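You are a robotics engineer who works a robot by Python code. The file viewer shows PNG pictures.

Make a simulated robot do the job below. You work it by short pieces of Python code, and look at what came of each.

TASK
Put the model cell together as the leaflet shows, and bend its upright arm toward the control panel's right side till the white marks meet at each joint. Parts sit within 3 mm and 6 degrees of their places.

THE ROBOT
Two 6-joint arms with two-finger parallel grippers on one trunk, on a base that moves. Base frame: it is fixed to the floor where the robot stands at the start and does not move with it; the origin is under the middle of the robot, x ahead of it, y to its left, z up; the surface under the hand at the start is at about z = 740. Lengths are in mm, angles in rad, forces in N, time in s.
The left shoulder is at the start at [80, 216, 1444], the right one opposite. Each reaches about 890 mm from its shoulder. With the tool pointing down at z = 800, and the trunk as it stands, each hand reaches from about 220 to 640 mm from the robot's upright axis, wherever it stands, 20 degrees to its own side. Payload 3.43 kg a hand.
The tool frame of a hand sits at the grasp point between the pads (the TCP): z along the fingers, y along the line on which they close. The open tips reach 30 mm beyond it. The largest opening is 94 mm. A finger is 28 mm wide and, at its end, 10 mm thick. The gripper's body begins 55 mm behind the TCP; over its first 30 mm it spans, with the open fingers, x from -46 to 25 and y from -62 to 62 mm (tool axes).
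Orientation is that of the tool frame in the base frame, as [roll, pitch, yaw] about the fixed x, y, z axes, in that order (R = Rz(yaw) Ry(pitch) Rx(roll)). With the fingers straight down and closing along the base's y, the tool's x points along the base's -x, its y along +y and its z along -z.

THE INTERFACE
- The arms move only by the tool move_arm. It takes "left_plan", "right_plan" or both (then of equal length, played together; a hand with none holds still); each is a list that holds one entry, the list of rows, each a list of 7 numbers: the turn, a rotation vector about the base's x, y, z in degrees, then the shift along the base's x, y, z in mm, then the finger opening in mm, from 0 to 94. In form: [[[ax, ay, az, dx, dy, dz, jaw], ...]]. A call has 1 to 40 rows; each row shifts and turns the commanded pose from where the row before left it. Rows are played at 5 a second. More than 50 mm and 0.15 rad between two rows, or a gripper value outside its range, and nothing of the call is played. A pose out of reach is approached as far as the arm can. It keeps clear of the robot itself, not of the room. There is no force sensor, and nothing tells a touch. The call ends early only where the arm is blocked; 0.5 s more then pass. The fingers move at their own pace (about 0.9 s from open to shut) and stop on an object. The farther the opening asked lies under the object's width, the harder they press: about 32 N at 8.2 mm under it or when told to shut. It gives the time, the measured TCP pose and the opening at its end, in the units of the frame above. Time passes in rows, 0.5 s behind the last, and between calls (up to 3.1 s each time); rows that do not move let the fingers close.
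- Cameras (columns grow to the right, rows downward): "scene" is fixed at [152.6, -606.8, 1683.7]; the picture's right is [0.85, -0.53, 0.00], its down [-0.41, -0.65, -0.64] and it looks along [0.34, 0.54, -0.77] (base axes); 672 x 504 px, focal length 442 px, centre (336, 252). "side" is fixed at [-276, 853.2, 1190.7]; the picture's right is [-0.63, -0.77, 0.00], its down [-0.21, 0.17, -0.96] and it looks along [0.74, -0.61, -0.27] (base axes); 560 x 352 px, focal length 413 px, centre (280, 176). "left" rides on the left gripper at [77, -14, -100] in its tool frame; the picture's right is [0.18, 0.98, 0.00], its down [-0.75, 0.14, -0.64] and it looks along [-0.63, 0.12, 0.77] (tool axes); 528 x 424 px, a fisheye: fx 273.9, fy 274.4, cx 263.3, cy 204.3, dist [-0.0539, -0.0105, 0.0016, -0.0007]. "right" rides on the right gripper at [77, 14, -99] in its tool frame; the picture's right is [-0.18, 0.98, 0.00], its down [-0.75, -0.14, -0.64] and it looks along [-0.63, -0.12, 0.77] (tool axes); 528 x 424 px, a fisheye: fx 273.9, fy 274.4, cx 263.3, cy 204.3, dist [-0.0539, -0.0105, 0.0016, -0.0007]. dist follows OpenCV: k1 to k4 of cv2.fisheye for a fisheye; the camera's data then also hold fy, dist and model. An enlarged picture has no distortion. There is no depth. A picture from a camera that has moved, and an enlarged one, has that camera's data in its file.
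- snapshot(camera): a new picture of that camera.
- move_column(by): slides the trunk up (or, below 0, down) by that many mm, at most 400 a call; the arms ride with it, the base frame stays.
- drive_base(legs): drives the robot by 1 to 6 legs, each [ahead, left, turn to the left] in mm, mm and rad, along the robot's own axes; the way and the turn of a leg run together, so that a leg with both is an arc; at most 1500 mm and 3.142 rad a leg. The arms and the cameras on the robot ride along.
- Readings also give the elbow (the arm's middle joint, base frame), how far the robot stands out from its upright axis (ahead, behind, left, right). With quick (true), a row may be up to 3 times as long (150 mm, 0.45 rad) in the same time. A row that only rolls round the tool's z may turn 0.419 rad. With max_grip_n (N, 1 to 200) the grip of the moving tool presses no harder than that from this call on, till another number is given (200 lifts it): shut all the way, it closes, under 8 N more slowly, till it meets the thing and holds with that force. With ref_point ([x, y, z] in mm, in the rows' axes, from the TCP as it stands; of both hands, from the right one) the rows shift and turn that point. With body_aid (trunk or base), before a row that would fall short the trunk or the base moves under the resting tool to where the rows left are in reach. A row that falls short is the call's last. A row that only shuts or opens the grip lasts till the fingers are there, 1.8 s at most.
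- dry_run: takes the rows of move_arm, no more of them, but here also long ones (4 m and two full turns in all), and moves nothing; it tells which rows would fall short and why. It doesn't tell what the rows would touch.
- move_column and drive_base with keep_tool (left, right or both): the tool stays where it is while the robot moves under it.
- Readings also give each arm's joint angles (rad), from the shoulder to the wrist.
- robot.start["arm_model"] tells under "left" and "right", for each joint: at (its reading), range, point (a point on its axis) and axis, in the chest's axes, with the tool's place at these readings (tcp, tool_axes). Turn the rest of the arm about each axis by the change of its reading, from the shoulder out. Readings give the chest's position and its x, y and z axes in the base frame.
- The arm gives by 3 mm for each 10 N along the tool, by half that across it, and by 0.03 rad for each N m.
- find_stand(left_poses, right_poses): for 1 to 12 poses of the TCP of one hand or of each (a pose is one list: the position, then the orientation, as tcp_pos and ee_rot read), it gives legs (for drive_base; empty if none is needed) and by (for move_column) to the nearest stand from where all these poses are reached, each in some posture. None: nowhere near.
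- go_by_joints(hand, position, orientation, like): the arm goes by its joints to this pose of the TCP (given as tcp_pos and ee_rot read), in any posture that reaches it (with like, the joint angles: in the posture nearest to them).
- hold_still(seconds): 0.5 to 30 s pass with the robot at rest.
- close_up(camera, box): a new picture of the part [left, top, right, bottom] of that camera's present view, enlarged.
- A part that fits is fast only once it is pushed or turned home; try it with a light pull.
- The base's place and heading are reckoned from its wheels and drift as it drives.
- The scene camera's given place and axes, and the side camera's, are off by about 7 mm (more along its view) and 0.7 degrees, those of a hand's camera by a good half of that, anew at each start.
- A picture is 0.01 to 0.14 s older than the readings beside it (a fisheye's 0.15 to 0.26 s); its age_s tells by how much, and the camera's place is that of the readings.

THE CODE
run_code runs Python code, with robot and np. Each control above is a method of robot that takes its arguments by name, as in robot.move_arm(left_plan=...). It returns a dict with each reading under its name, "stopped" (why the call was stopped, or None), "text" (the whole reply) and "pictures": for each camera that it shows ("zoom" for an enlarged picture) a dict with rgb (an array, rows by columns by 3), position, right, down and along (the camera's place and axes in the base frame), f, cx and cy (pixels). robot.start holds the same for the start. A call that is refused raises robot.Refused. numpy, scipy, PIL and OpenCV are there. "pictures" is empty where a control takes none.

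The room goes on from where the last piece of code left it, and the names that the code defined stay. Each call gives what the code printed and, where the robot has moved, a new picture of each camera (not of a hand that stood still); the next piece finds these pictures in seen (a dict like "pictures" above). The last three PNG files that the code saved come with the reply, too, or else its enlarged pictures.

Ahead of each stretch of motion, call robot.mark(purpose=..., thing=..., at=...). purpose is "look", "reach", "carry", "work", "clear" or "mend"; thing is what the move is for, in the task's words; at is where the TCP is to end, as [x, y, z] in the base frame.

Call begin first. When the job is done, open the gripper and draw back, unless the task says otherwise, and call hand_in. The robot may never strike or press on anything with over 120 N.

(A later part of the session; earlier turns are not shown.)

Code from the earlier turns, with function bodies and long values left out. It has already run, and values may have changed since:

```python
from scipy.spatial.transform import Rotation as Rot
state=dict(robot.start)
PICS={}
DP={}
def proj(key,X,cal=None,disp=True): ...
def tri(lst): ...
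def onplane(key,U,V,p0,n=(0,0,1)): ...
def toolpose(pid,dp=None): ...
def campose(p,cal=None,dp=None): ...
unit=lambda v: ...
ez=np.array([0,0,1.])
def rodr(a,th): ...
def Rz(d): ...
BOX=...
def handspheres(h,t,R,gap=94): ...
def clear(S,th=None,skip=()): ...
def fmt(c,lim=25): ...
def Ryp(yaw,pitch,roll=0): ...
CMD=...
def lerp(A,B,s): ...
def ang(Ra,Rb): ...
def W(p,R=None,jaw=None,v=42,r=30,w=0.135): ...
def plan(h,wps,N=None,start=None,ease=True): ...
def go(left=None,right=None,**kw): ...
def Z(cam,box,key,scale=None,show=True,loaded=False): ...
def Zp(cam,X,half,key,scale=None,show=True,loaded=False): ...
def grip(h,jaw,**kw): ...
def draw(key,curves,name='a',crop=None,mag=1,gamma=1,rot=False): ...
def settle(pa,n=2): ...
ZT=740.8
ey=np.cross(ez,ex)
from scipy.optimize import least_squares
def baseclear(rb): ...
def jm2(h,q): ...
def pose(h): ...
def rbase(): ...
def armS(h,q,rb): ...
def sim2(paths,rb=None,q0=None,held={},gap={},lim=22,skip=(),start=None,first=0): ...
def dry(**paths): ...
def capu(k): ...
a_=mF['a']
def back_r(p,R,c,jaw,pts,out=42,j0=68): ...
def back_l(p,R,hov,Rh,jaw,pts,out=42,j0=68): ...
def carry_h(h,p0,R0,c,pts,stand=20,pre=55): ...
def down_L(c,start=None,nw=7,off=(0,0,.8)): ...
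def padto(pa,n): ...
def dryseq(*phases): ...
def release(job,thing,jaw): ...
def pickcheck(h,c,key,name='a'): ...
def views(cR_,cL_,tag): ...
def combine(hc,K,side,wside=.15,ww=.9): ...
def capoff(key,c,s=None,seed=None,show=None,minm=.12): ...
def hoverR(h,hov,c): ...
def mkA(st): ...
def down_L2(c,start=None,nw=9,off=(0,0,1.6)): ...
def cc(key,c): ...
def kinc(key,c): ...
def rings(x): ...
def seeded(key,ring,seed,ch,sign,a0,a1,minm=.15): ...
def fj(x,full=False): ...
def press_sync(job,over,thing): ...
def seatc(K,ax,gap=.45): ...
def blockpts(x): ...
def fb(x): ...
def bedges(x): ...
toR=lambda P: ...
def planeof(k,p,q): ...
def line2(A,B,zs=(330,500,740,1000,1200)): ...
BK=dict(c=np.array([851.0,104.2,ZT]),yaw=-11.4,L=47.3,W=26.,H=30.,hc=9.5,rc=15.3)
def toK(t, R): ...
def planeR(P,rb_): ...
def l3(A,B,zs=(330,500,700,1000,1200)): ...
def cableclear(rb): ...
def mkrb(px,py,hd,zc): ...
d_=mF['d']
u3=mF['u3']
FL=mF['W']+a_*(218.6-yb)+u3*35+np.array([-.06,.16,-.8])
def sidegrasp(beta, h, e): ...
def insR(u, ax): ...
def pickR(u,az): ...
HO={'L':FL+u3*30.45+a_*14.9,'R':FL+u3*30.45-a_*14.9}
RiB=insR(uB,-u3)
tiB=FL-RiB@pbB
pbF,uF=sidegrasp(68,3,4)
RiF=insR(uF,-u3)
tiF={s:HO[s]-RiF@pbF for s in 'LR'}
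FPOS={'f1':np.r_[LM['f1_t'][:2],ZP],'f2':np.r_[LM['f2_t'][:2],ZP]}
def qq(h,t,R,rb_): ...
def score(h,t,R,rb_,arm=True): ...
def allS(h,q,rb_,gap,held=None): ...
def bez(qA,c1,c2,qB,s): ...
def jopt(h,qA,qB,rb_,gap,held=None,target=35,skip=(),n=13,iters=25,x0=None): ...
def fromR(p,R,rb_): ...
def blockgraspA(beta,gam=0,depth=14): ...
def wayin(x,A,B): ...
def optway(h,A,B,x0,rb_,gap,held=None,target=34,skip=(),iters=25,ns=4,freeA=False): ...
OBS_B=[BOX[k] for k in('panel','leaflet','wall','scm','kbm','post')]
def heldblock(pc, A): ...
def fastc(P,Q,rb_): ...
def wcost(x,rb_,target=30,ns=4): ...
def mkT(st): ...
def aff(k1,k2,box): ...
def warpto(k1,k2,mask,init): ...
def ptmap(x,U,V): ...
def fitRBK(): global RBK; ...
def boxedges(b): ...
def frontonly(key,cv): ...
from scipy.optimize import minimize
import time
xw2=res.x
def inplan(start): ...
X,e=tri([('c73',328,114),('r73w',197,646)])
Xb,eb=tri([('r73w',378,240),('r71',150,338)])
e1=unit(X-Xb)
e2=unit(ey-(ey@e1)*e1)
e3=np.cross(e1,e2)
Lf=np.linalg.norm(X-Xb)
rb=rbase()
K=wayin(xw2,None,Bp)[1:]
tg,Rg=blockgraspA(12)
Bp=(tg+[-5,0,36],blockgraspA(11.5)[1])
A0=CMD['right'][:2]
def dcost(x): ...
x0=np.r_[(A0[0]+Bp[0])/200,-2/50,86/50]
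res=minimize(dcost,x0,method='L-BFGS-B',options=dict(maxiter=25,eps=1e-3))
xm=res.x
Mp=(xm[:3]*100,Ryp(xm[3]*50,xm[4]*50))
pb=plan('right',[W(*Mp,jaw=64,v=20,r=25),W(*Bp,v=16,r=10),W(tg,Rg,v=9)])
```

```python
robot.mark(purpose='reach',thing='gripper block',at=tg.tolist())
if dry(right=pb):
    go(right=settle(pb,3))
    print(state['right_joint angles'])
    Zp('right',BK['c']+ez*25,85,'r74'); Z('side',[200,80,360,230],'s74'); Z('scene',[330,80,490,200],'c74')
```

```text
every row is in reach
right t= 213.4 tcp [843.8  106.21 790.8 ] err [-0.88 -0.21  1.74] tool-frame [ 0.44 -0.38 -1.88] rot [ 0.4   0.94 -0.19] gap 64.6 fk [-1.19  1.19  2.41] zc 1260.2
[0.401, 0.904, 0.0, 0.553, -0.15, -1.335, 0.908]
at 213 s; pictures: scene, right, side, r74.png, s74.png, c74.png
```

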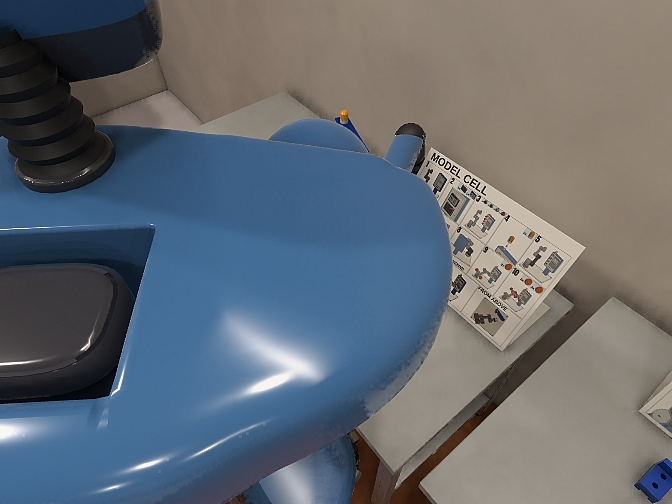

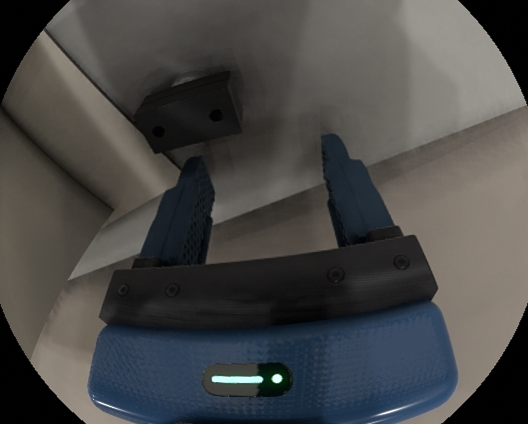

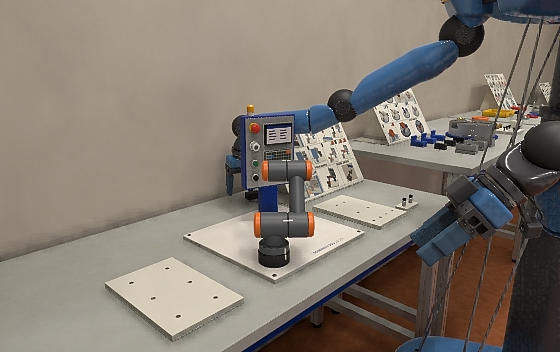

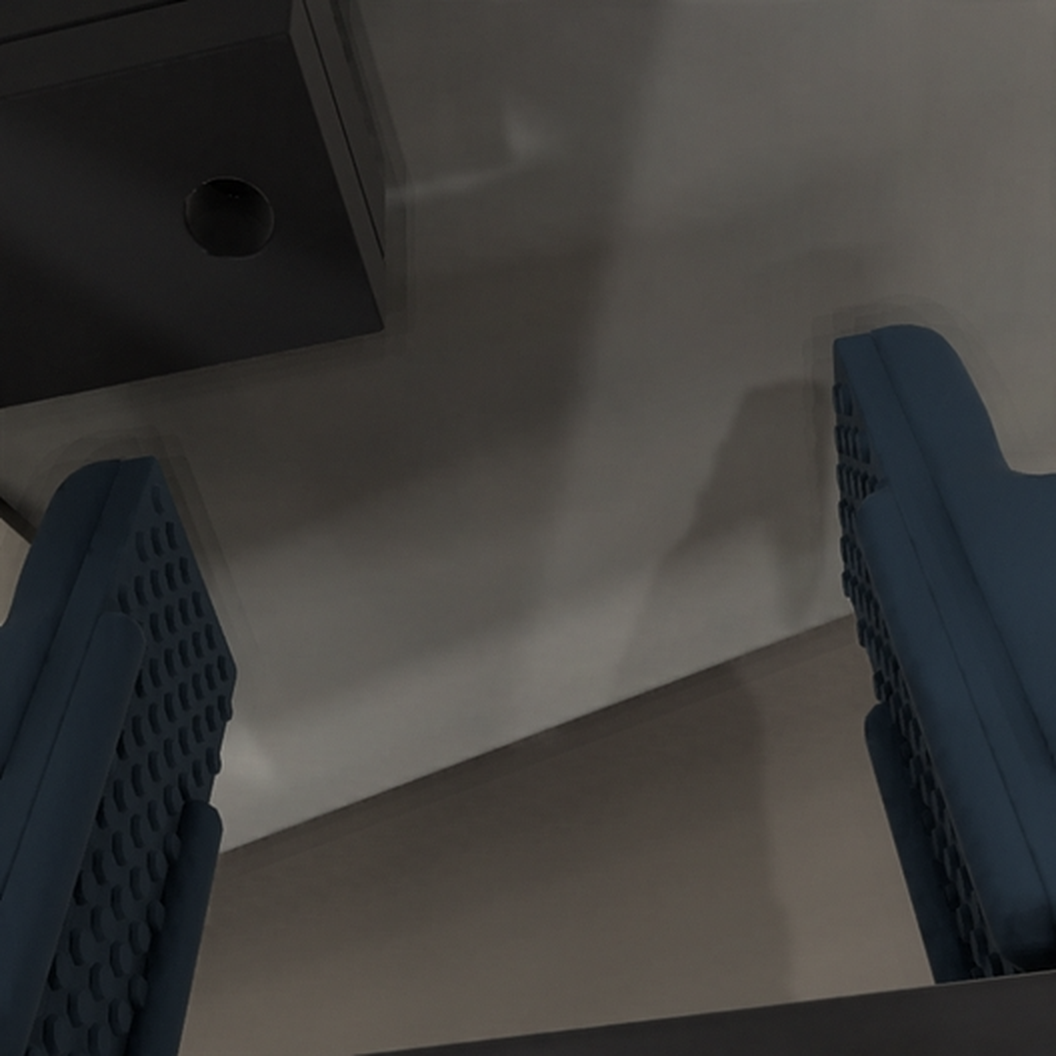

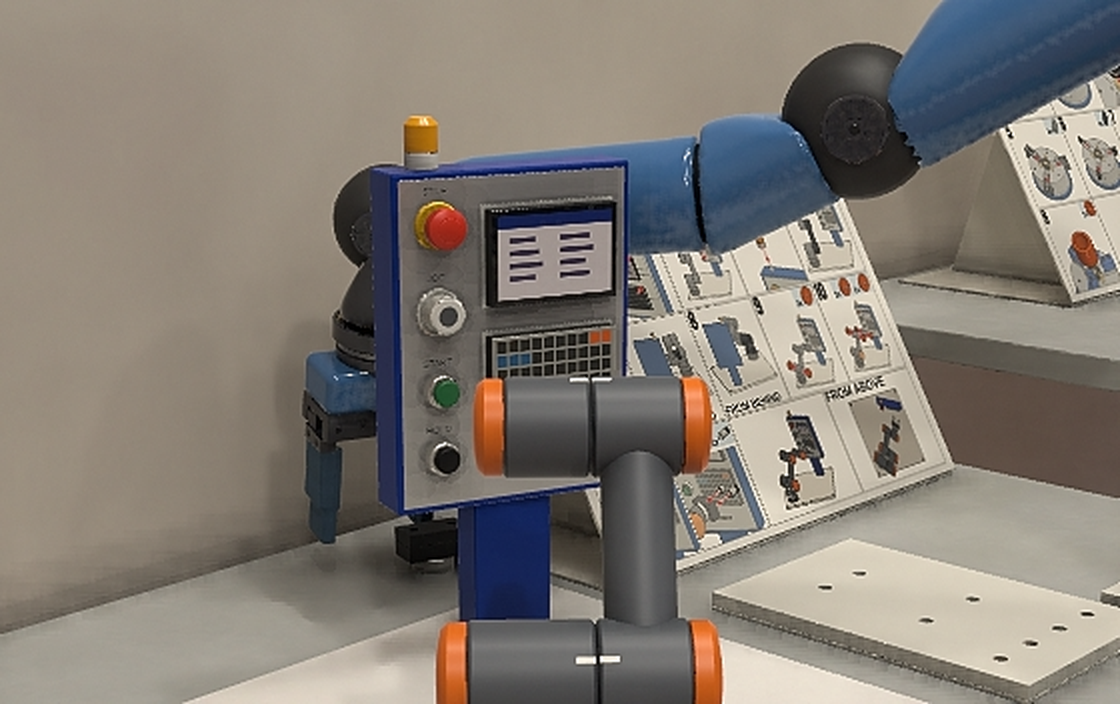

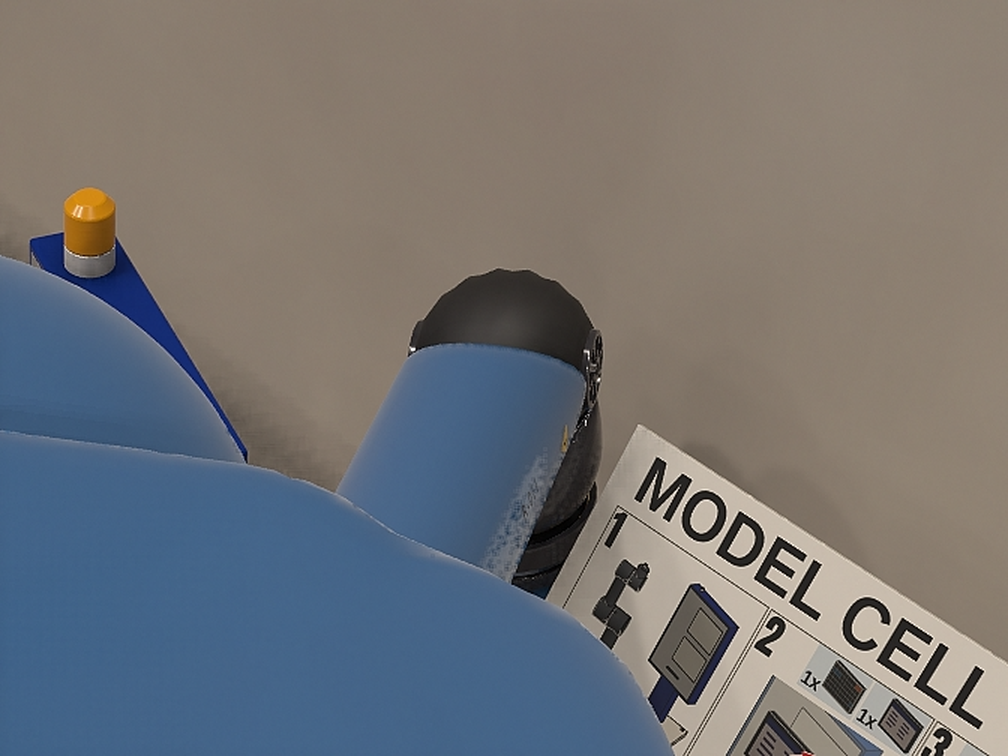

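```python
Z('right',[110,40,270,200],'r74b',show=False); Z('right',[40,0,480,424],'r74w',show=False); Z('side',[215,165,285,215],'s74b',show=False)
cs=[c for n in('lfoot','block','leaflet') for c in boxedges(BOX[n])]
draw('r74b',[],'ov0',gamma=.6); draw('r74w',frontonly('r74w',cs),'ov1',gamma=.7)
t,R=pose('right'); tips=[np.array([t+R@[x,y,30]]) for x in(-14,14) for y in(-32,32)]
draw('s74b',boxedges(BOX['block'])+tips,'ov2')
```

```text
at 213 s; pictures: ov0.png, ov1.png, ov2.png
```

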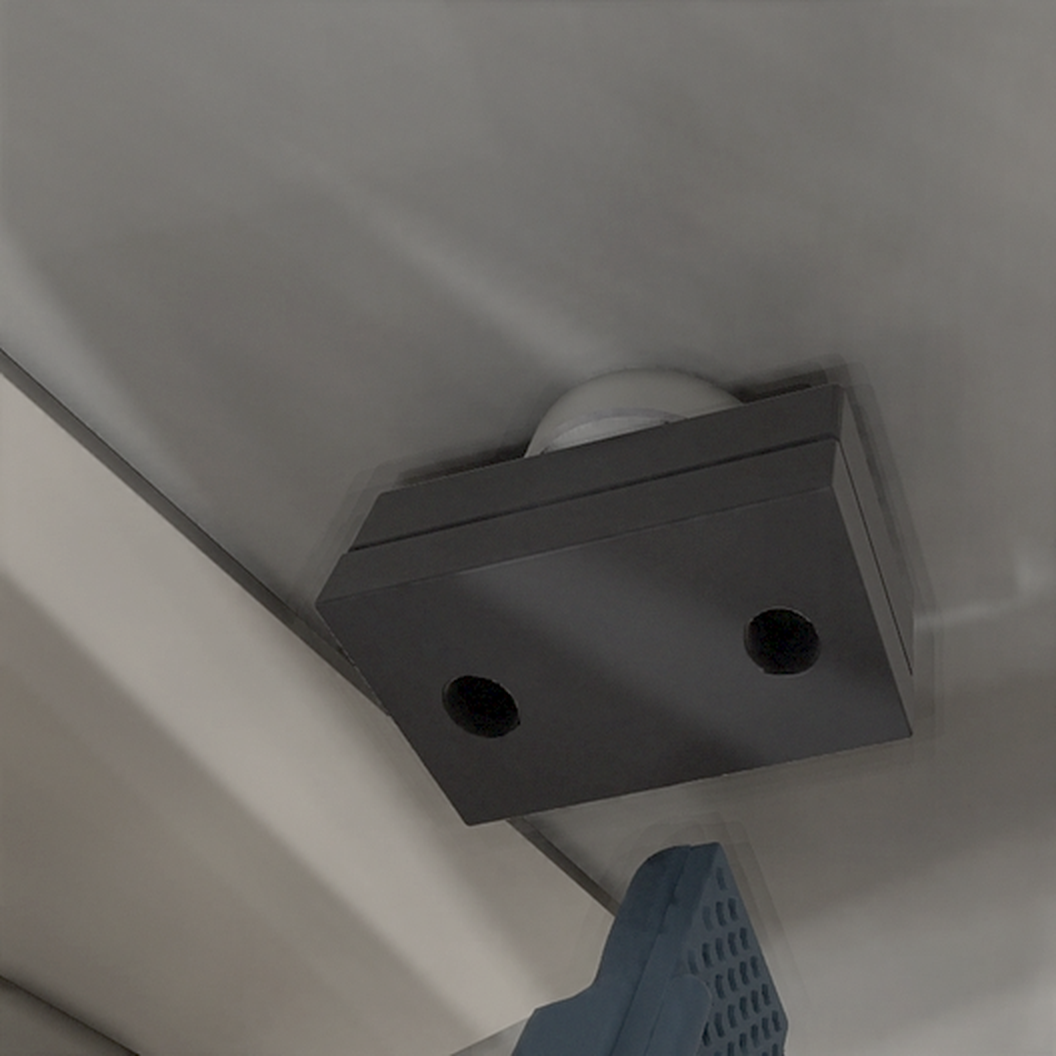

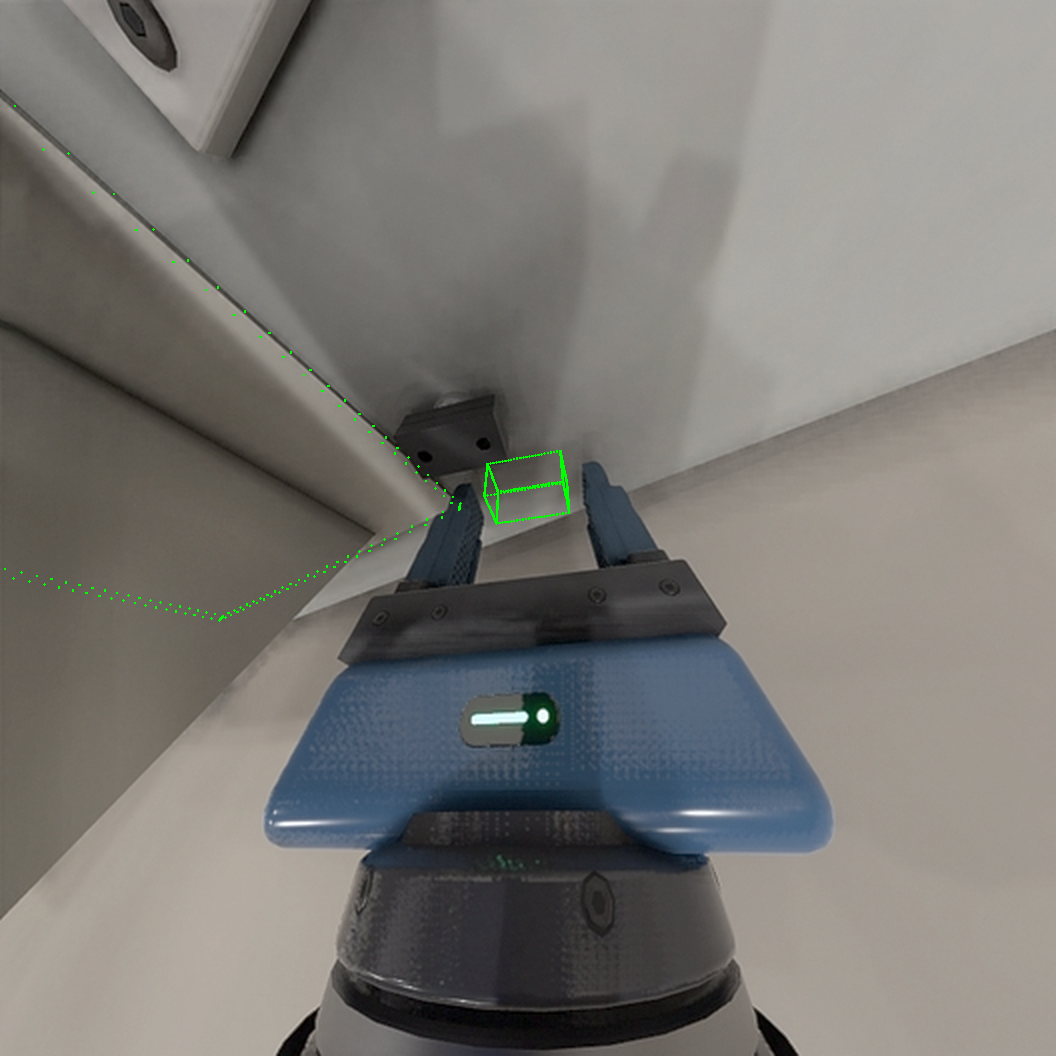

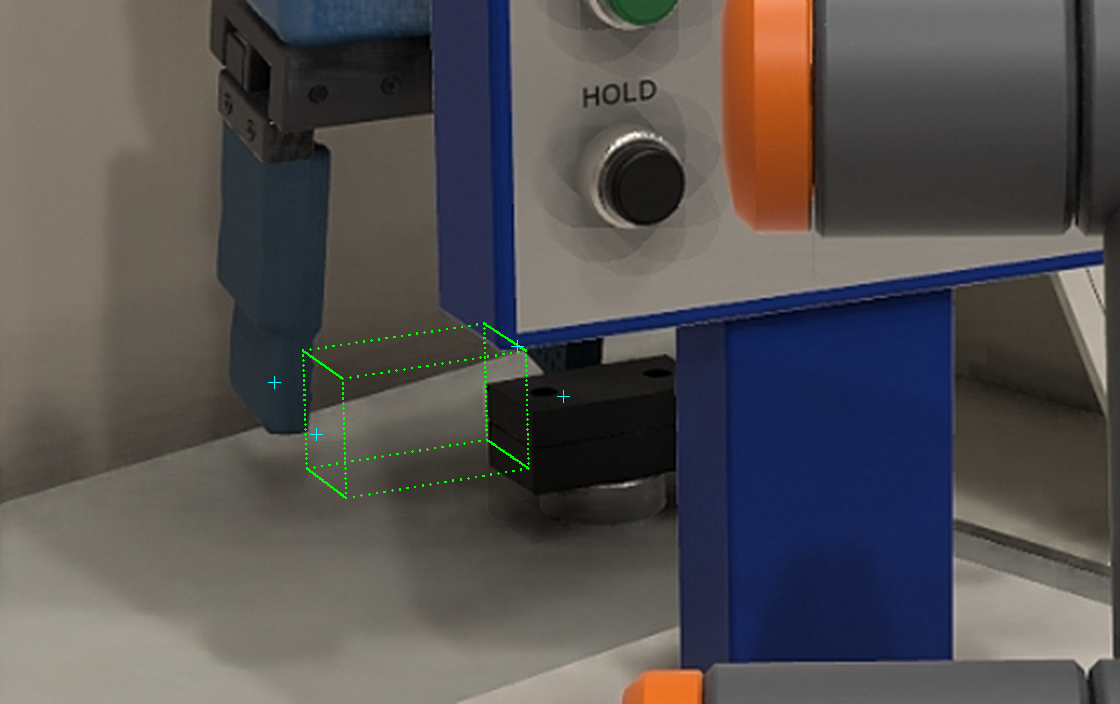

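```python
uv=[(316,603),(833,486),(911,734),(468,825),(482,707),(782,641)]
for H in(30,):
    P=np.array([onplane('r74b',u,v,ZT+H) for u,v in uv]); print(P)
    print('centre',P[:4].mean(0),P[4:].mean(0),'L',np.linalg.norm(P[0]-P[1]),np.linalg.norm(P[3]-P[2]),'W',np.linalg.norm(P[0]-P[3]),np.linalg.norm(P[1]-P[2]),'holes',np.linalg.norm(P[4]-P[5]))
    for a,b in[(0,1),(3,2),(4,5)]: d=P[b]-P[a]; print(np.degrees(np.arctan2(-d[0],d[1])))
print(tri([('r74b',782,641),('s74b',545,391)]),tri([('r74b',482,707),('s74b',657,373)]))
print(BOX['lfoot'])
```

```text
[[784.5   65.16 770.8 ]
 [792.79 111.43 770.8 ]
 [817.41 106.91 770.8 ]
 [809.49  60.53 770.8 ]
 [798.67  71.21 770.8 ]
 [803.63 100.47 770.8 ]]
centre [801.05  86.01 770.8 ] [801.15  85.84 770.8 ] L 47.00806452095813 47.04938004379501 W 25.411853710668748 25.02474835609296 holes 29.68567930365292
-10.155850914956224
-9.684681830431716
-9.625527438496638
(array([803.21, 100.54, 771.41]), array([0.2, 0.2])) (array([798.47,  71.21, 771.1 ]), array([0.19, 0.19]))
(array([ 788.79, -173.53,  743.1 ]), array([[ 0.99, -0.13,  0.  ],
       [ 0.13,  0.99,  0.  ],
       [ 0.  ,  0.  ,  1.  ]]), array([ 97, 210,   3]))
at 213 s; pictures: none, as the robot has not moved
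```

```python
BK['c']=np.array([801.0,85.9,ZT]); BK['yaw']=-9.7
BOX['block']=(BK['c']+ez*15,Rz(BK['yaw']),np.array([12.7,23.8,15.]))
for be in(-6,-3,0,3,6,9):
    for gam in (0,2,4,6):
        t,R=blockgraspA(be,gam); q=qq('right',t,R,rb)
        if q is None: print(be,gam,'none'); continue
        S=np.r_[handspheres('right',t,R,62),armS('right',q,rb)]
        print(be,gam,np.round(q[[3,5]],2),fmt(clear(S,skip=('block','table')),45))
```

```text
-6 0 [ 0.59 -1.54] leaflet:-16(fore) lfoot:11(finger) wall:44(body)
-6 2 [ 0.49 -1.52] leaflet:-13(fore) lfoot:12(finger) wall:43(body) panel:43(fore)
-6 4 [ 0.32 -1.45] leaflet:-7(fore) lfoot:13(finger) panel:39(fore) wall:41(wrist)
-6 6 none
-3 0 [ 0.71 -1.57] leaflet:-9(fore) lfoot:12(finger) panel:41(fore)
-3 2 [ 0.64 -1.56] leaflet:-4(fore) lfoot:13(finger) panel:36(fore)
-3 4 [ 0.55 -1.54] leaflet:0(fore) lfoot:14(finger) panel:32(fore)
-3 6 [ 0.42 -1.5 ] leaflet:5(fore) lfoot:15(finger) panel:28(fore)
0 0 [ 0.8  -1.57] leaflet:-2(fore) lfoot:13(finger) panel:35(fore)
0 2 [ 0.74 -1.57] leaflet:4(fore) lfoot:14(finger) panel:31(fore)
0 4 [ 0.67 -1.56] leaflet:8(fore) lfoot:15(finger) panel:26(fore)
0 6 [ 0.58 -1.55] leaflet:13(fore) lfoot:17(finger) panel:21(fore)
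3 0 [ 0.87 -1.57] leaflet:6(fore) lfoot:14(finger) panel:28(fore)
3 2 [ 0.82 -1.58] leaflet:11(fore) lfoot:15(finger) panel:24(fore)
3 4 [ 0.76 -1.57] lfoot:16(finger) leaflet:17(fore) panel:20(fore)
3 6 [ 0.69 -1.57] panel:16(fore) lfoot:18(finger) leaflet:21(fore)
6 0 [ 0.94 -1.57] leaflet:9(body) lfoot:15(finger) panel:22(fore) post:44(cam)
6 2 [ 0.89 -1.57] leaflet:12(body) lfoot:16(finger) panel:17(fore) post:43(cam)
6 4 [ 0.83 -1.58] panel:12(fore) leaflet:16(body) lfoot:18(finger) post:43(cam)
6 6 [ 0.77 -1.57] panel:8(fore) lfoot:19(finger) leaflet:20(body) post:42(cam) scm:45(fore)
9 0 [ 0.99 -1.56] leaflet:7(body) panel:15(fore) lfoot:16(finger) post:36(cam)
9 2 [ 0.95 -1.57] leaflet:10(body) panel:11(fore) lfoot:17(finger) post:35(cam)
9 4 [ 0.9  -1.57] panel:6(fore) leaflet:14(body) lfoot:19(finger) post:35(cam) scm:41(fore)
9 6 [ 0.84 -1.57] panel:1(fore) leaflet:18(body) lfoot:20(finger) post:34(cam) scm:37(fore)
at 213 s; pictures: none, as the robot has not moved
```

```python
tg0,Rg0=CMD['right'][0].copy(),CMD['right'][1].copy()
tg,Rg=blockgraspA(4,2.5); tg=tg-ez*1.0
print(tg)
R1=lerp((tg0,Rg0),(tg,Rg),.15)[1]
pb=plan('right',[W(tg0+[-6,-2,26],R1,jaw=64,v=14,r=14),W(tg+[0,2,27],lerp((tg0,Rg0),(tg,Rg),.97)[1],v=16,r=10),W(tg,Rg,v=9)])
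sim2({'right':pb},lim=45)
for P,Q,j in pb: print(P,fmt(clear(np.r_[handspheres('right',P,Q,64),armS('right',qq('right',P,Q,rb),rb)]),25))
```

```text
[799.16  87.54 786.68]
right: rows 8 ikerr 0.0 jm 0.37 dq 0.09 |j6| 1.38 q [ 0.4   0.76  0.83 -0.08 -1.57  0.85] | block:7(finger) leaflet:10(body) table:12(finger) lfoot:15(finger) panel:18(fore) wall:30(body)
   arms apart (303, 0)
[842.44 105.67 798.78] block:15(finger) panel:18(fore) leaflet:19(fore)
[837.41 103.9  810.55] block:15(finger) panel:18(fore) leaflet:23(fore)
[824.57  99.11 814.56] block:14(finger) panel:19(fore) leaflet:24(body)
[810.53  93.82 814.07] block:14(finger) leaflet:15(body) panel:19(fore)
[800.63  89.82 810.09] leaflet:10(body) block:13(finger) panel:19(fore)
[799.16  88.67 801.98] block:9(finger) leaflet:11(body) panel:19(fore)
[799.16  88.05 793.56] block:7(finger) leaflet:13(body) table:19(finger) panel:20(fore) lfoot:21(finger)
[799.16  87.54 786.68] block:8(finger) table:12(finger) lfoot:15(finger) leaflet:15(fore) panel:20(fore)
at 213 s; pictures: none, as the robot has not moved
```

```python
bx,by_=Rz(BK['yaw'])[:,0],Rz(BK['yaw'])[:,1]
tm,Rm=blockgraspA(13,2.5); tm=tm+bx*36+ez*2+by_*1
pb=plan('right',[W(tm,Rm,jaw=66,v=14,r=9),W(tg,Rg,v=11)])
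sim2({'right':pb},lim=45)
for P,Q,j in pb: print(P,fmt(clear(np.r_[handspheres('right',P,Q,66),armS('right',qq('right',P,Q,rb),rb)]),25))
```

```text
right: rows 6 ikerr 0.0 jm 0.43 dq 0.11 |j6| 1.38 q [ 0.4   0.76  0.83 -0.08 -1.57  0.85] | block:8(finger) table:12(finger) lfoot:14(finger) leaflet:15(fore) panel:19(fore) wall:35(body)
   arms apart (303, 0)
[839.75  98.51 789.77] block:13(finger) table:16(finger) leaflet:16(fore) panel:19(fore) lfoot:20(finger)
[832.9   88.14 790.66] block:10(finger) table:16(finger) lfoot:16(finger) leaflet:16(fore) panel:19(fore)
[823.7   84.27 790.19] block:9(finger) lfoot:15(finger) table:15(finger) leaflet:15(fore) panel:20(fore)
[814.13  85.45 788.83] block:8(finger) table:14(finger) lfoot:15(finger) leaflet:15(fore) panel:20(fore)
[804.52  86.79 787.45] block:8(finger) table:13(finger) lfoot:15(finger) leaflet:15(fore) panel:20(fore)
[799.16  87.54 786.68] block:9(finger) table:12(finger) lfoot:14(finger) leaflet:15(fore) panel:20(fore)
at 213 s; pictures: none, as the robot has not moved
```

```python
pb=plan('right',[W(tm,Rm,jaw=66,v=11,r=7),W(tg,Rg,v=11)])
robot.mark(purpose='mend',thing='gripper block',at=tg.tolist())
if dry(right=pb):
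    go(right=settle(pb,3))
    Zp('right',BK['c']+ez*25,85,'r75',show=False); draw('r75',boxedges(BOX['block']),'ov',gamma=.7)
```

```text
every row is in reach
right t= 215.2 tcp [797.65  87.75 788.6 ] err [-1.51  0.21  1.92] tool-frame [ 1.38 -0.13 -2.02] rot [ 0.04  0.85 -0.18] gap 66.3 fk [-1.27  0.77  2.38] zc 1260.2
at 215 s; pictures: scene, right, side, ov.png
```

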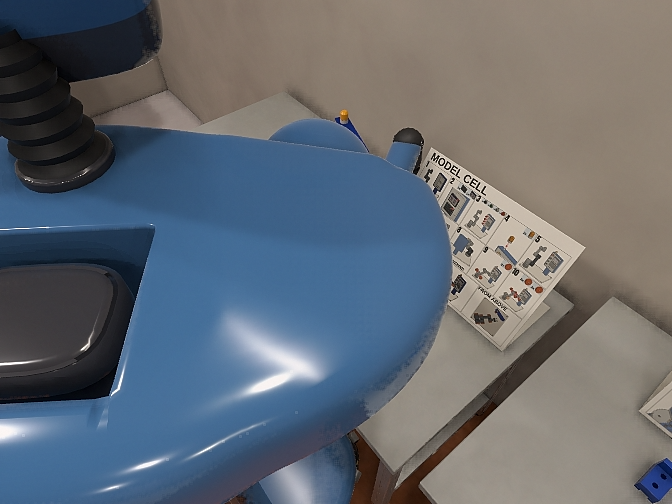

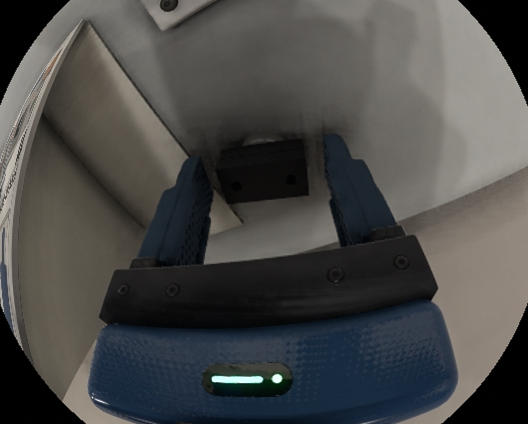

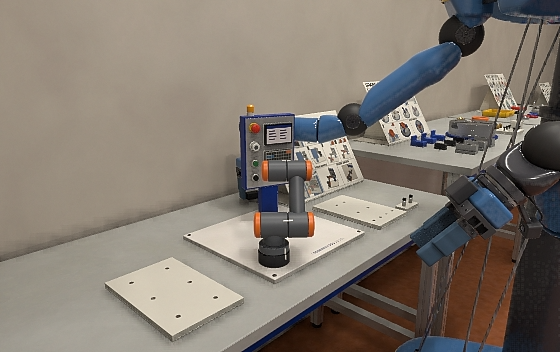

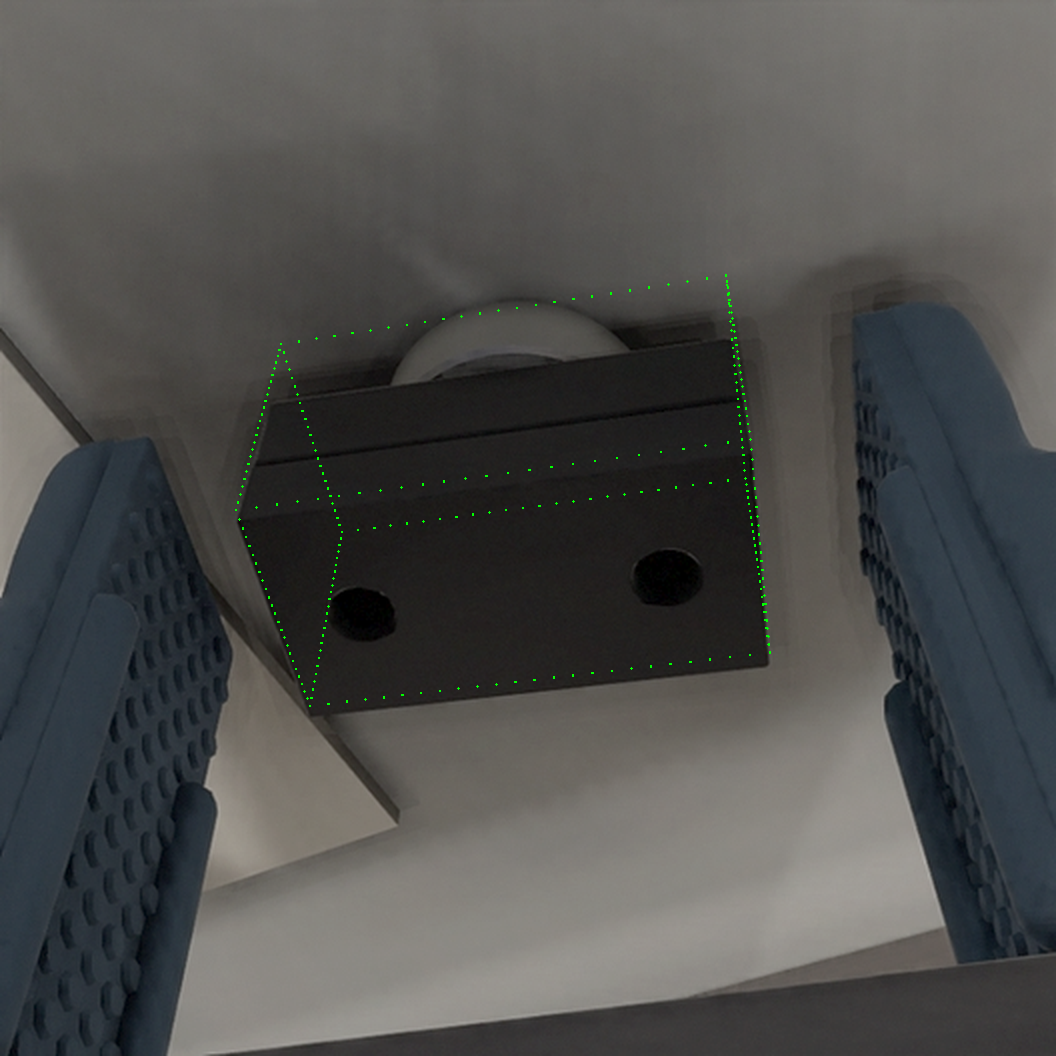

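```python
robot.mark(purpose='reach',thing='gripper block',at=tg.tolist())
grip('right',0,max_grip_n=25)
Zp('right',BK['c']+ez*25,70,'r76',show=False); draw('r76',[],'ov',gamma=.55)
```

```text
right t= 216.5 tcp [797.45  87.76 788.8 ] err [-1.71  0.22  2.12] tool-frame [ 1.57 -0.16 -2.23] rot [ 0.04  0.85 -0.18] gap 47.5 fk [-1.27  0.77  2.48] zc 1260.3
at 217 s; pictures: scene, right, side, ov.png
```

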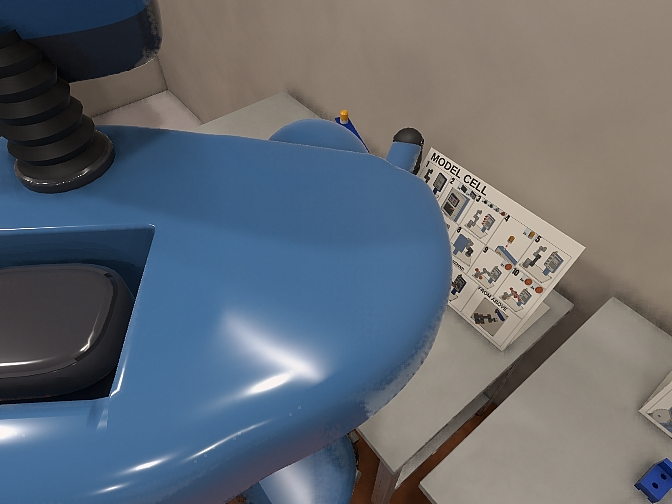

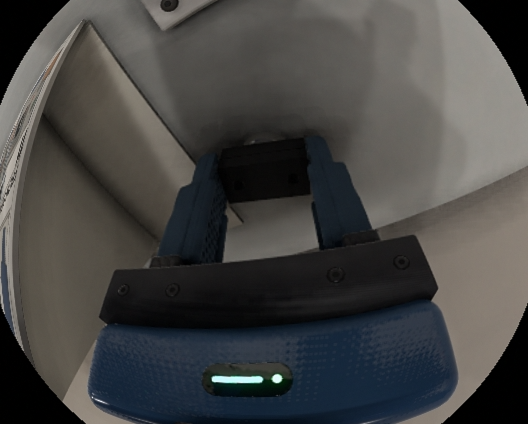

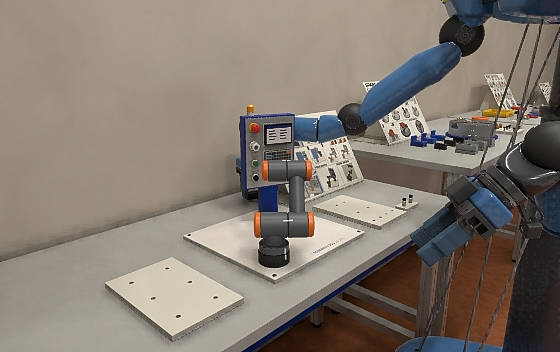

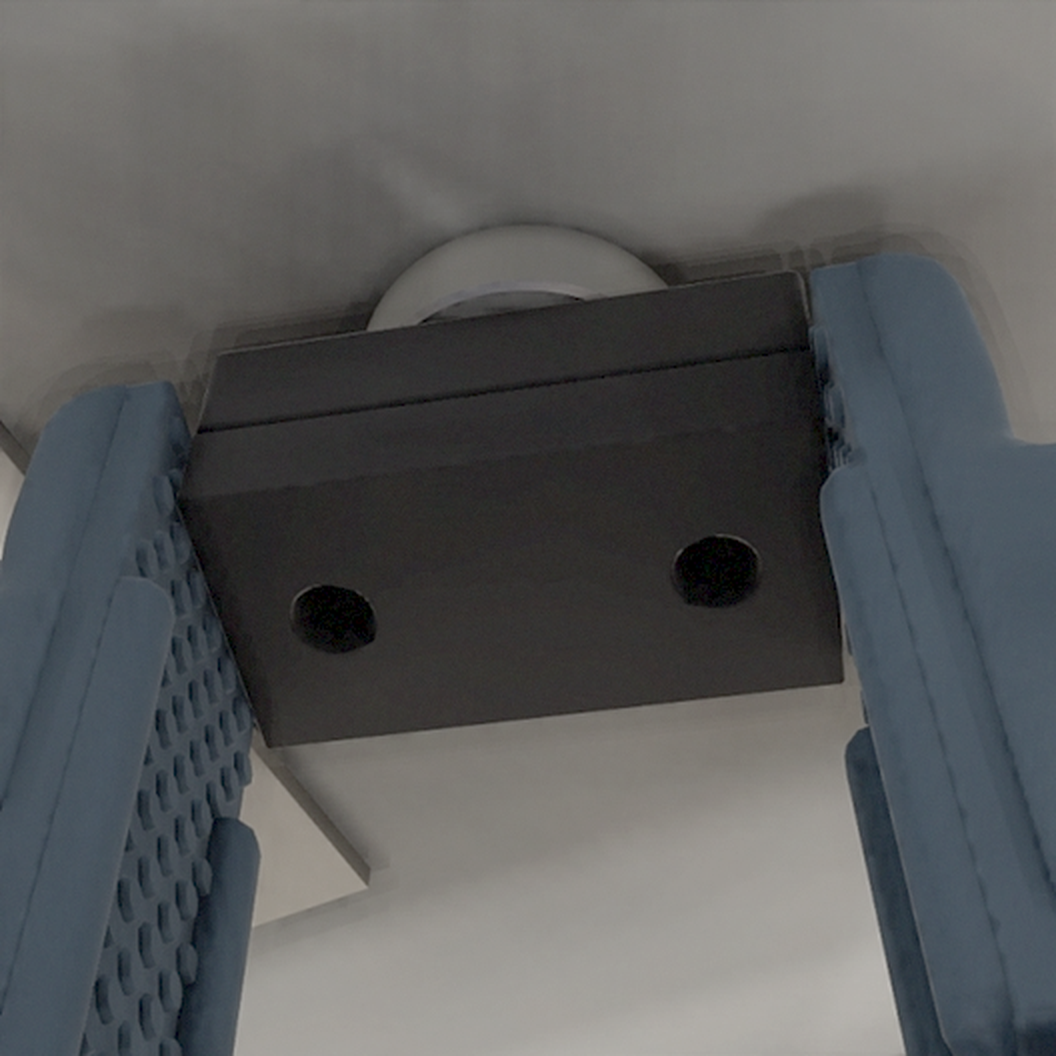

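```python
def bp(n,D):
    L,Wd,H,hs,hc=D[:5]
    if n[0]=='h': return np.array([0,hs if n[1]=='L' else -hs,H])
    u=-1 if n[1]=='N' else 1; v=1 if n[2]=='L' else -1
    return np.array([u*Wd/2,v*L/2,H]) if n[0]=='t' else np.array([u*(Wd/2-D[5]),v*(L/2-D[6]),hc])
BO={'r73':dict(tNR=(309,402),tNL=(801,471),tFL=(770,713),tFR=(301,651),hR=(394,541),hL=(696,583),bNR=(342,340),bNL=(805,406)),
    'r74b':dict(tNR=(316,603),tNL=(833,486),tFL=(911,734),tFR=(468,825),hR=(482,707),hL=(782,641),bNR=(381,492),bNL=(840,383)),
    'r75':dict(tNR=(239,521),tFL=(769,665),tFR=(312,716),hR=(363,614),hL=(667,577),bNR=(271,404),bNL=(733,338)),
    'r76':dict(tNR=(181,500),tFL=(843,682),tFR=(268,747),hR=(334,619),hL=(716,571),bNR=(219,353),bNL=(799,271))}
def bf(x):
    D=x[:7]; out=[]
    P={'r73':(np.r_[x[7:9],ZT+x[13]],Rz(x[9])),'r74b':(np.r_[x[10:12],ZT+x[14]],Rz(x[12])),'r75':(np.r_[x[15:17],ZT+x[17]],Rz(x[12]+x[18])),'r76':(x[19:22],Rot.from_rotvec(x[22:25]).as_matrix()@Rz(-9.7))}
    for k,o in BO.items():
        for n,uv in o.items(): out+=list((proj(k,P[k][0]+P[k][1]@bp(n,D))[0]-uv)/2)
    return np.r_[out,x[13]/.8,x[14]/.8,x[17]/.8,(x[15:17]-x[10:12])/1,x[18]/.3,(D[2]-30)/.4,(D[0]-47.5)/.4],P
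x0=np.r_[47.5,25.4,30,14.9,9.5,.3,.3,850.8,105.2,-11.3,801,85.9,-9.7,0,0,801,85.9,0,0,801,85.9,ZT,0,0,0]
s=least_squares(lambda x:bf(x)[0],x0); r_,P=bf(s.x); BD=s.x[:7]; print(BD,np.abs(r_).max(),s.x[7:])
t,R=toolpose(PICS['r76']['pid']); hbp=R.T@(P['r76'][0]-t); hbA=R.T@P['r76'][1]; print('in hand',hbp,hbA,np.degrees(s.x[22:25]))
```

```text
[47.45 25.42 29.94 14.94  9.45  0.19  0.07] 1.106017214662139 [850.82 105.22 -11.32 801.55  85.45 -10.01   0.16  -0.88 802.07  85.58   0.47   0.03 802.01  86.44 741.08  -0.    -0.    -0.01]
in hand [-1.93  0.93 48.63] [[-1.   -0.01 -0.06]
 [-0.01  1.   -0.04]
 [ 0.06 -0.04 -1.  ]] [-0.27 -0.04 -0.54]
at 217 s; pictures: none, as the robot has not moved
```

```python
HB=heldblock(hbp,hbA)
SS=np.r_[handspheres('right',np.zeros(3),np.eye(3),47.5)[:,:4],HB]
A0=(CMD['right'][0].copy(),CMD['right'][1].copy())
def oK(x): return [A0]+[(x[5*i:5*i+3]*100,Ryp(x[5*i+3]*50,x[5*i+4]*50)) for i in range(len(x)//5)]
def ocost(x,target=32,ns=4):
    K=oK(x); c=0
    for i in range(len(K)-1):
        c+=(np.sum((K[i][0]-K[i+1][0])**2)+(ang(K[i][1],K[i+1][1])*200)**2)/3e4
        for s in (np.arange(ns)+1)/ns:
            d,q=fastc(*lerp(K[i],K[i+1],s),rb)
            if d is None: c+=20; continue
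            c+=np.sum(np.maximum(0,target-d)**2)/100+max(0,.13-jm2('right',q))**2*400+max(0,.35-q[3])**2*100
    return c+np.sum((x[-5:-2]-[6.0,-.9,9.6])**2)*.5+max(0,7.99+.3-x[2])**2*50
x0=(np.r_[[[803,108,840,-6,90]],xw2.reshape(-1,5)[::-1]*[100,100,100,50,50]]/[100,100,100,50,50]).ravel()
t0=time.time(); print(ocost(x0)); res=minimize(ocost,x0,method='L-BFGS-B',options=dict(maxiter=30,eps=1e-3,maxfun=1100)); xo=res.x; print(res.fun,time.time()-t0)
print(xo.reshape(-1,5)*[100,100,100,50,50]); K=oK(xo)
for i in range(len(K)-1):
    print(i,[np.round(fastc(*lerp(K[i],K[i+1],s),rb)[0][:3]).tolist() for s in (np.arange(4)+1)/4])
```

```text
25.579680746817516
8.44739337294689 57.28041887283325
[[ 810.96  130.74  881.28  -16.85   97.93]
 [ 832.46  128.69  976.28   23.49   82.51]
 [ 780.85  106.4  1029.19   50.     53.96]
 [ 688.97    7.82 1008.46   61.08   48.33]
 [ 642.51  -57.73  962.26   61.14   48.87]]
0 [[23.0, 18.0, 55.0], [24.0, 23.0, 46.0], [26.0, 30.0, 37.0], [33.0, 33.0, 28.0]]
1 [[30.0, 32.0, 30.0], [30.0, 32.0, 34.0], [33.0, 32.0, 33.0], [37.0, 43.0, 32.0]]
2 [[35.0, 39.0, 53.0], [42.0, 35.0, 65.0], [40.0, 35.0, 75.0], [45.0, 38.0, 86.0]]
3 [[44.0, 31.0, 111.0], [30.0, 33.0, 137.0], [36.0, 49.0, 162.0], [35.0, 69.0, 188.0]]
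4 [[38.0, 75.0, 202.0], [49.0, 81.0, 215.0], [65.0, 87.0, 229.0], [81.0, 93.0, 243.0]]
at 217 s; pictures: none, as the robot has not moved
```

```python
cam=np.array([152.6,-606.8,1683.7])
def losclear(r_):
    Rb=rodr(ez,r_[2]); m=1e9
    for P,rad in[((60,-200,r_[3]+150),120),((0,-100,r_[3]+170),140),((0,0,r_[3]+200),150),((80,-216,r_[3]),70),((50,0,r_[3]+400),130)]:
        c=Rb@np.array(P,float)+[r_[0],r_[1],0]
        for T in (FL,HO['R']+d_*30):
            d=unit(T-cam); m=min(m,np.linalg.norm(np.cross(c-cam,d))-rad)
    return m
def tasks(az):
    out={'insB':(tiB,RiB),'preB':(tiB+u3*16-a_*0,RiB),'insL':(tiF['L'],RiF),'insR':(tiF['R'],RiF)}
    for f in('f1','f2'):
        R=pickR(uF,az); out[f]=(FPOS[f]+ez*19-R@pbF,R)
    return out
print('now',losclear(rb))
for px,py,hd in[(65,-256,62),(40,-200,40),(40,-160,30),(40,-120,15),(40,-120,0),(0,-60,0),(-50,0,10),(0,0,0),(0,-120,20),(-50,-120,20),(-50,-60,10)]:
    for zc in(1300,1350,1400,1440):
        r_=mkrb(px,py,hd,zc); T=tasks(75)
        print((px,py,hd,zc),'los',round(losclear(r_)),'bc',round(baseclear(r_)),round(cableclear(r_)),{k:round(float(score('right',*v,r_)[0]),2) for k,v in T.items()})
```

```text
now -87.61025793173403
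(65, -256, 62, 1300) los -58 bc 57 30 {'insB': -0.03, 'preB': -0.03, 'insL': -0.02, 'insR': -0.1, 'f1': -0.48, 'f2': -0.52}
(65, -256, 62, 1350) los -60 bc 57 30 {'insB': -0.01, 'preB': -0.01, 'insL': 0.0, 'insR': -0.08, 'f1': -0.48, 'f2': -0.52}
(65, -256, 62, 1400) los -32 bc 57 30 {'insB': 0.03, 'preB': 0.03, 'insL': 0.04, 'insR': -0.04, 'f1': -0.48, 'f2': -0.52}
(65, -256, 62, 1440) los -2 bc 57 30 {'insB': 0.08, 'preB': 0.08, 'insL': 0.09, 'insR': 0.01, 'f1': -0.48, 'f2': -0.52}
(40, -200, 40, 1300) los -59 bc 62 65 {'insB': -0.02, 'preB': -0.03, 'insL': -0.02, 'insR': -0.02, 'f1': -0.3, 'f2': -0.2}
(40, -200, 40, 1350) los -34 bc 62 65 {'insB': 0.03, 'preB': 0.02, 'insL': 0.04, 'insR': 0.03, 'f1': -0.25, 'f2': -0.16}
(40, -200, 40, 1400) los -40 bc 62 65 {'insB': 0.31, 'preB': 0.29, 'insL': 0.31, 'insR': 0.31, 'f1': -0.19, 'f2': -0.09}
(40, -200, 40, 1440) los -27 bc 62 65 {'insB': 0.39, 'preB': 0.43, 'insL': 0.38, 'insR': 0.37, 'f1': -0.12, 'f2': -0.02}
(40, -160, 30, 1300) los -32 bc 81 78 {'insB': -0.04, 'preB': -0.04, 'insL': -0.04, 'insR': -0.03, 'f1': -0.24, 'f2': -0.14}
(40, -160, 30, 1350) los -14 bc 81 78 {'insB': 0.02, 'preB': 0.01, 'insL': 0.03, 'insR': 0.01, 'f1': -0.19, 'f2': -0.1}
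(40, -160, 30, 1400) los -12 bc 81 78 {'insB': 0.29, 'preB': 0.27, 'insL': 0.31, 'insR': 0.28, 'f1': -0.13, 'f2': -0.04}
(40, -160, 30, 1440) los -6 bc 81 78 {'insB': 0.45, 'preB': 0.48, 'insL': 0.44, 'insR': 0.42, 'f1': -0.06, 'f2': 0.03}
(40, -120, 15, 1300) los 9 bc 108 108 {'insB': -0.07, 'preB': -0.08, 'insL': -0.08, 'insR': -0.06, 'f1': -0.14, 'f2': -0.05}
(40, -120, 15, 1350) los 19 bc 108 108 {'insB': 0.04, 'preB': 0.04, 'insL': 0.06, 'insR': 0.02, 'f1': -0.1, 'f2': -0.01}
(40, -120, 15, 1400) los 34 bc 108 108 {'insB': 0.3, 'preB': 0.29, 'insL': 0.32, 'insR': 0.27, 'f1': -0.03, 'f2': 0.05}
(40, -120, 15, 1440) los 33 bc 108 108 {'insB': 0.52, 'preB': 0.51, 'insL': 0.53, 'insR': 0.48, 'f1': 0.04, 'f2': 0.12}
(40, -120, 0, 1300) los 43 bc 129 109 {'insB': -0.12, 'preB': -0.11, 'insL': -0.1, 'insR': -0.12, 'f1': -0.05, 'f2': 0.02}
(40, -120, 0, 1350) los 45 bc 129 109 {'insB': 0.14, 'preB': 0.14, 'insL': 0.17, 'insR': 0.1, 'f1': -0.01, 'f2': 0.06}
(40, -120, 0, 1400) los 55 bc 129 109 {'insB': 0.43, 'preB': 0.43, 'insL': 0.48, 'insR': 0.37, 'f1': 0.05, 'f2': 0.12}
(40, -120, 0, 1440) los 68 bc 129 109 {'insB': -9.0, 'preB': -9.0, 'insL': -9.0, 'insR': 0.39, 'f1': 0.13, 'f2': 0.2}
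(0, -60, 0, 1300) los 109 bc 196 149 {'insB': -0.1, 'preB': -0.08, 'insL': -0.08, 'insR': -0.13, 'f1': 0.13, 'f2': 0.16}
(0, -60, 0, 1350) los 113 bc 196 149 {'insB': 0.13, 'preB': 0.14, 'insL': 0.17, 'insR': 0.1, 'f1': 0.17, 'f2': 0.23}
(0, -60, 0, 1400) los 124 bc 196 149 {'insB': 0.42, 'preB': 0.44, 'insL': 0.41, 'insR': 0.36, 'f1': 0.24, 'f2': 0.32}
(0, -60, 0, 1440) los 134 bc 196 149 {'insB': -9.0, 'preB': -9.0, 'insL': -9.0, 'insR': -9.0, 'f1': 0.34, 'f2': 0.42}
(-50, 0, 10, 1300) los 162 bc 260 210 {'insB': -0.11, 'preB': -0.1, 'insL': -0.09, 'insR': -0.13, 'f1': 0.13, 'f2': 0.07}
(-50, 0, 10, 1350) los 170 bc 260 210 {'insB': 0.09, 'preB': 0.11, 'insL': 0.12, 'insR': 0.07, 'f1': 0.21, 'f2': 0.16}
(-50, 0, 10, 1400) los 182 bc 260 210 {'insB': 0.35, 'preB': 0.38, 'insL': 0.4, 'insR': 0.31, 'f1': 0.31, 'f2': 0.29}
(-50, 0, 10, 1440) los 186 bc 260 210 {'insB': -9.0, 'preB': -9.0, 'insL': -9.0, 'insR': -9.0, 'f1': 0.23, 'f2': -9.0}
(0, 0, 0, 1300) los 145 bc 235 149 {'insB': -0.13, 'preB': -0.11, 'insL': -0.11, 'insR': -0.13, 'f1': 0.13, 'f2': 0.06}
(0, 0, 0, 1350) los 154 bc 235 149 {'insB': 0.08, 'preB': 0.09, 'insL': 0.11, 'insR': 0.06, 'f1': 0.2, 'f2': 0.15}
(0, 0, 0, 1400) los 167 bc 235 149 {'insB': 0.32, 'preB': 0.35, 'insL': 0.37, 'insR': 0.29, 'f1': 0.3, 'f2': 0.26}
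(0, 0, 0, 1440) los 169 bc 235 149 {'insB': -9.0, 'preB': -9.0, 'insL': -9.0, 'insR': 0.34, 'f1': 0.41, 'f2': -9.0}
(0, -120, 20, 1300) los 33 bc 135 137 {'insB': -0.09, 'preB': -0.1, 'insL': -0.1, 'insR': -0.07, 'f1': -0.07, 'f2': 0.01}
(0, -120, 20, 1350) los 40 bc 135 137 {'insB': 0.05, 'preB': 0.05, 'insL': 0.07, 'insR': 0.03, 'f1': -0.03, 'f2': 0.05}
(0, -120, 20, 1400) los 56 bc 135 137 {'insB': 0.3, 'preB': 0.3, 'insL': 0.33, 'insR': 0.27, 'f1': 0.03, 'f2': 0.11}
(0, -120, 20, 1440) los 57 bc 135 137 {'insB': 0.53, 'preB': 0.53, 'insL': 0.54, 'insR': 0.49, 'f1': 0.1, 'f2': 0.19}
(-50, -120, 20, 1300) los 74 bc 174 187 {'insB': -0.12, 'preB': -0.11, 'insL': -0.1, 'insR': -0.13, 'f1': 0.03, 'f2': 0.11}
(-50, -120, 20, 1350) los 76 bc 174 187 {'insB': 0.12, 'preB': 0.13, 'insL': 0.15, 'insR': 0.09, 'f1': 0.07, 'f2': 0.15}
(-50, -120, 20, 1400) los 86 bc 174 187 {'insB': 0.4, 'preB': 0.41, 'insL': 0.45, 'insR': 0.35, 'f1': 0.14, 'f2': 0.21}
(-50, -120, 20, 1440) los 98 bc 174 187 {'insB': -9.0, 'preB': -9.0, 'insL': -9.0, 'insR': 0.35, 'f1': 0.22, 'f2': 0.3}
(-50, -60, 10, 1300) los 126 bc 220 210 {'insB': -0.08, 'preB': -0.07, 'insL': -0.06, 'insR': -0.11, 'f1': 0.18, 'f2': 0.16}
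(-50, -60, 10, 1350) los 130 bc 220 210 {'insB': 0.14, 'preB': 0.16, 'insL': 0.18, 'insR': 0.11, 'f1': 0.22, 'f2': 0.23}
(-50, -60, 10, 1400) los 140 bc 220 210 {'insB': 0.43, 'preB': 0.33, 'insL': 0.29, 'insR': 0.37, 'f1': 0.29, 'f2': 0.33}
(-50, -60, 10, 1440) los 151 bc 220 210 {'insB': -9.0, 'preB': -9.0, 'insL': -9.0, 'insR': -9.0, 'f1': 0.4, 'f2': 0.38}
at 217 s; pictures: none, as the robot has not moved
```

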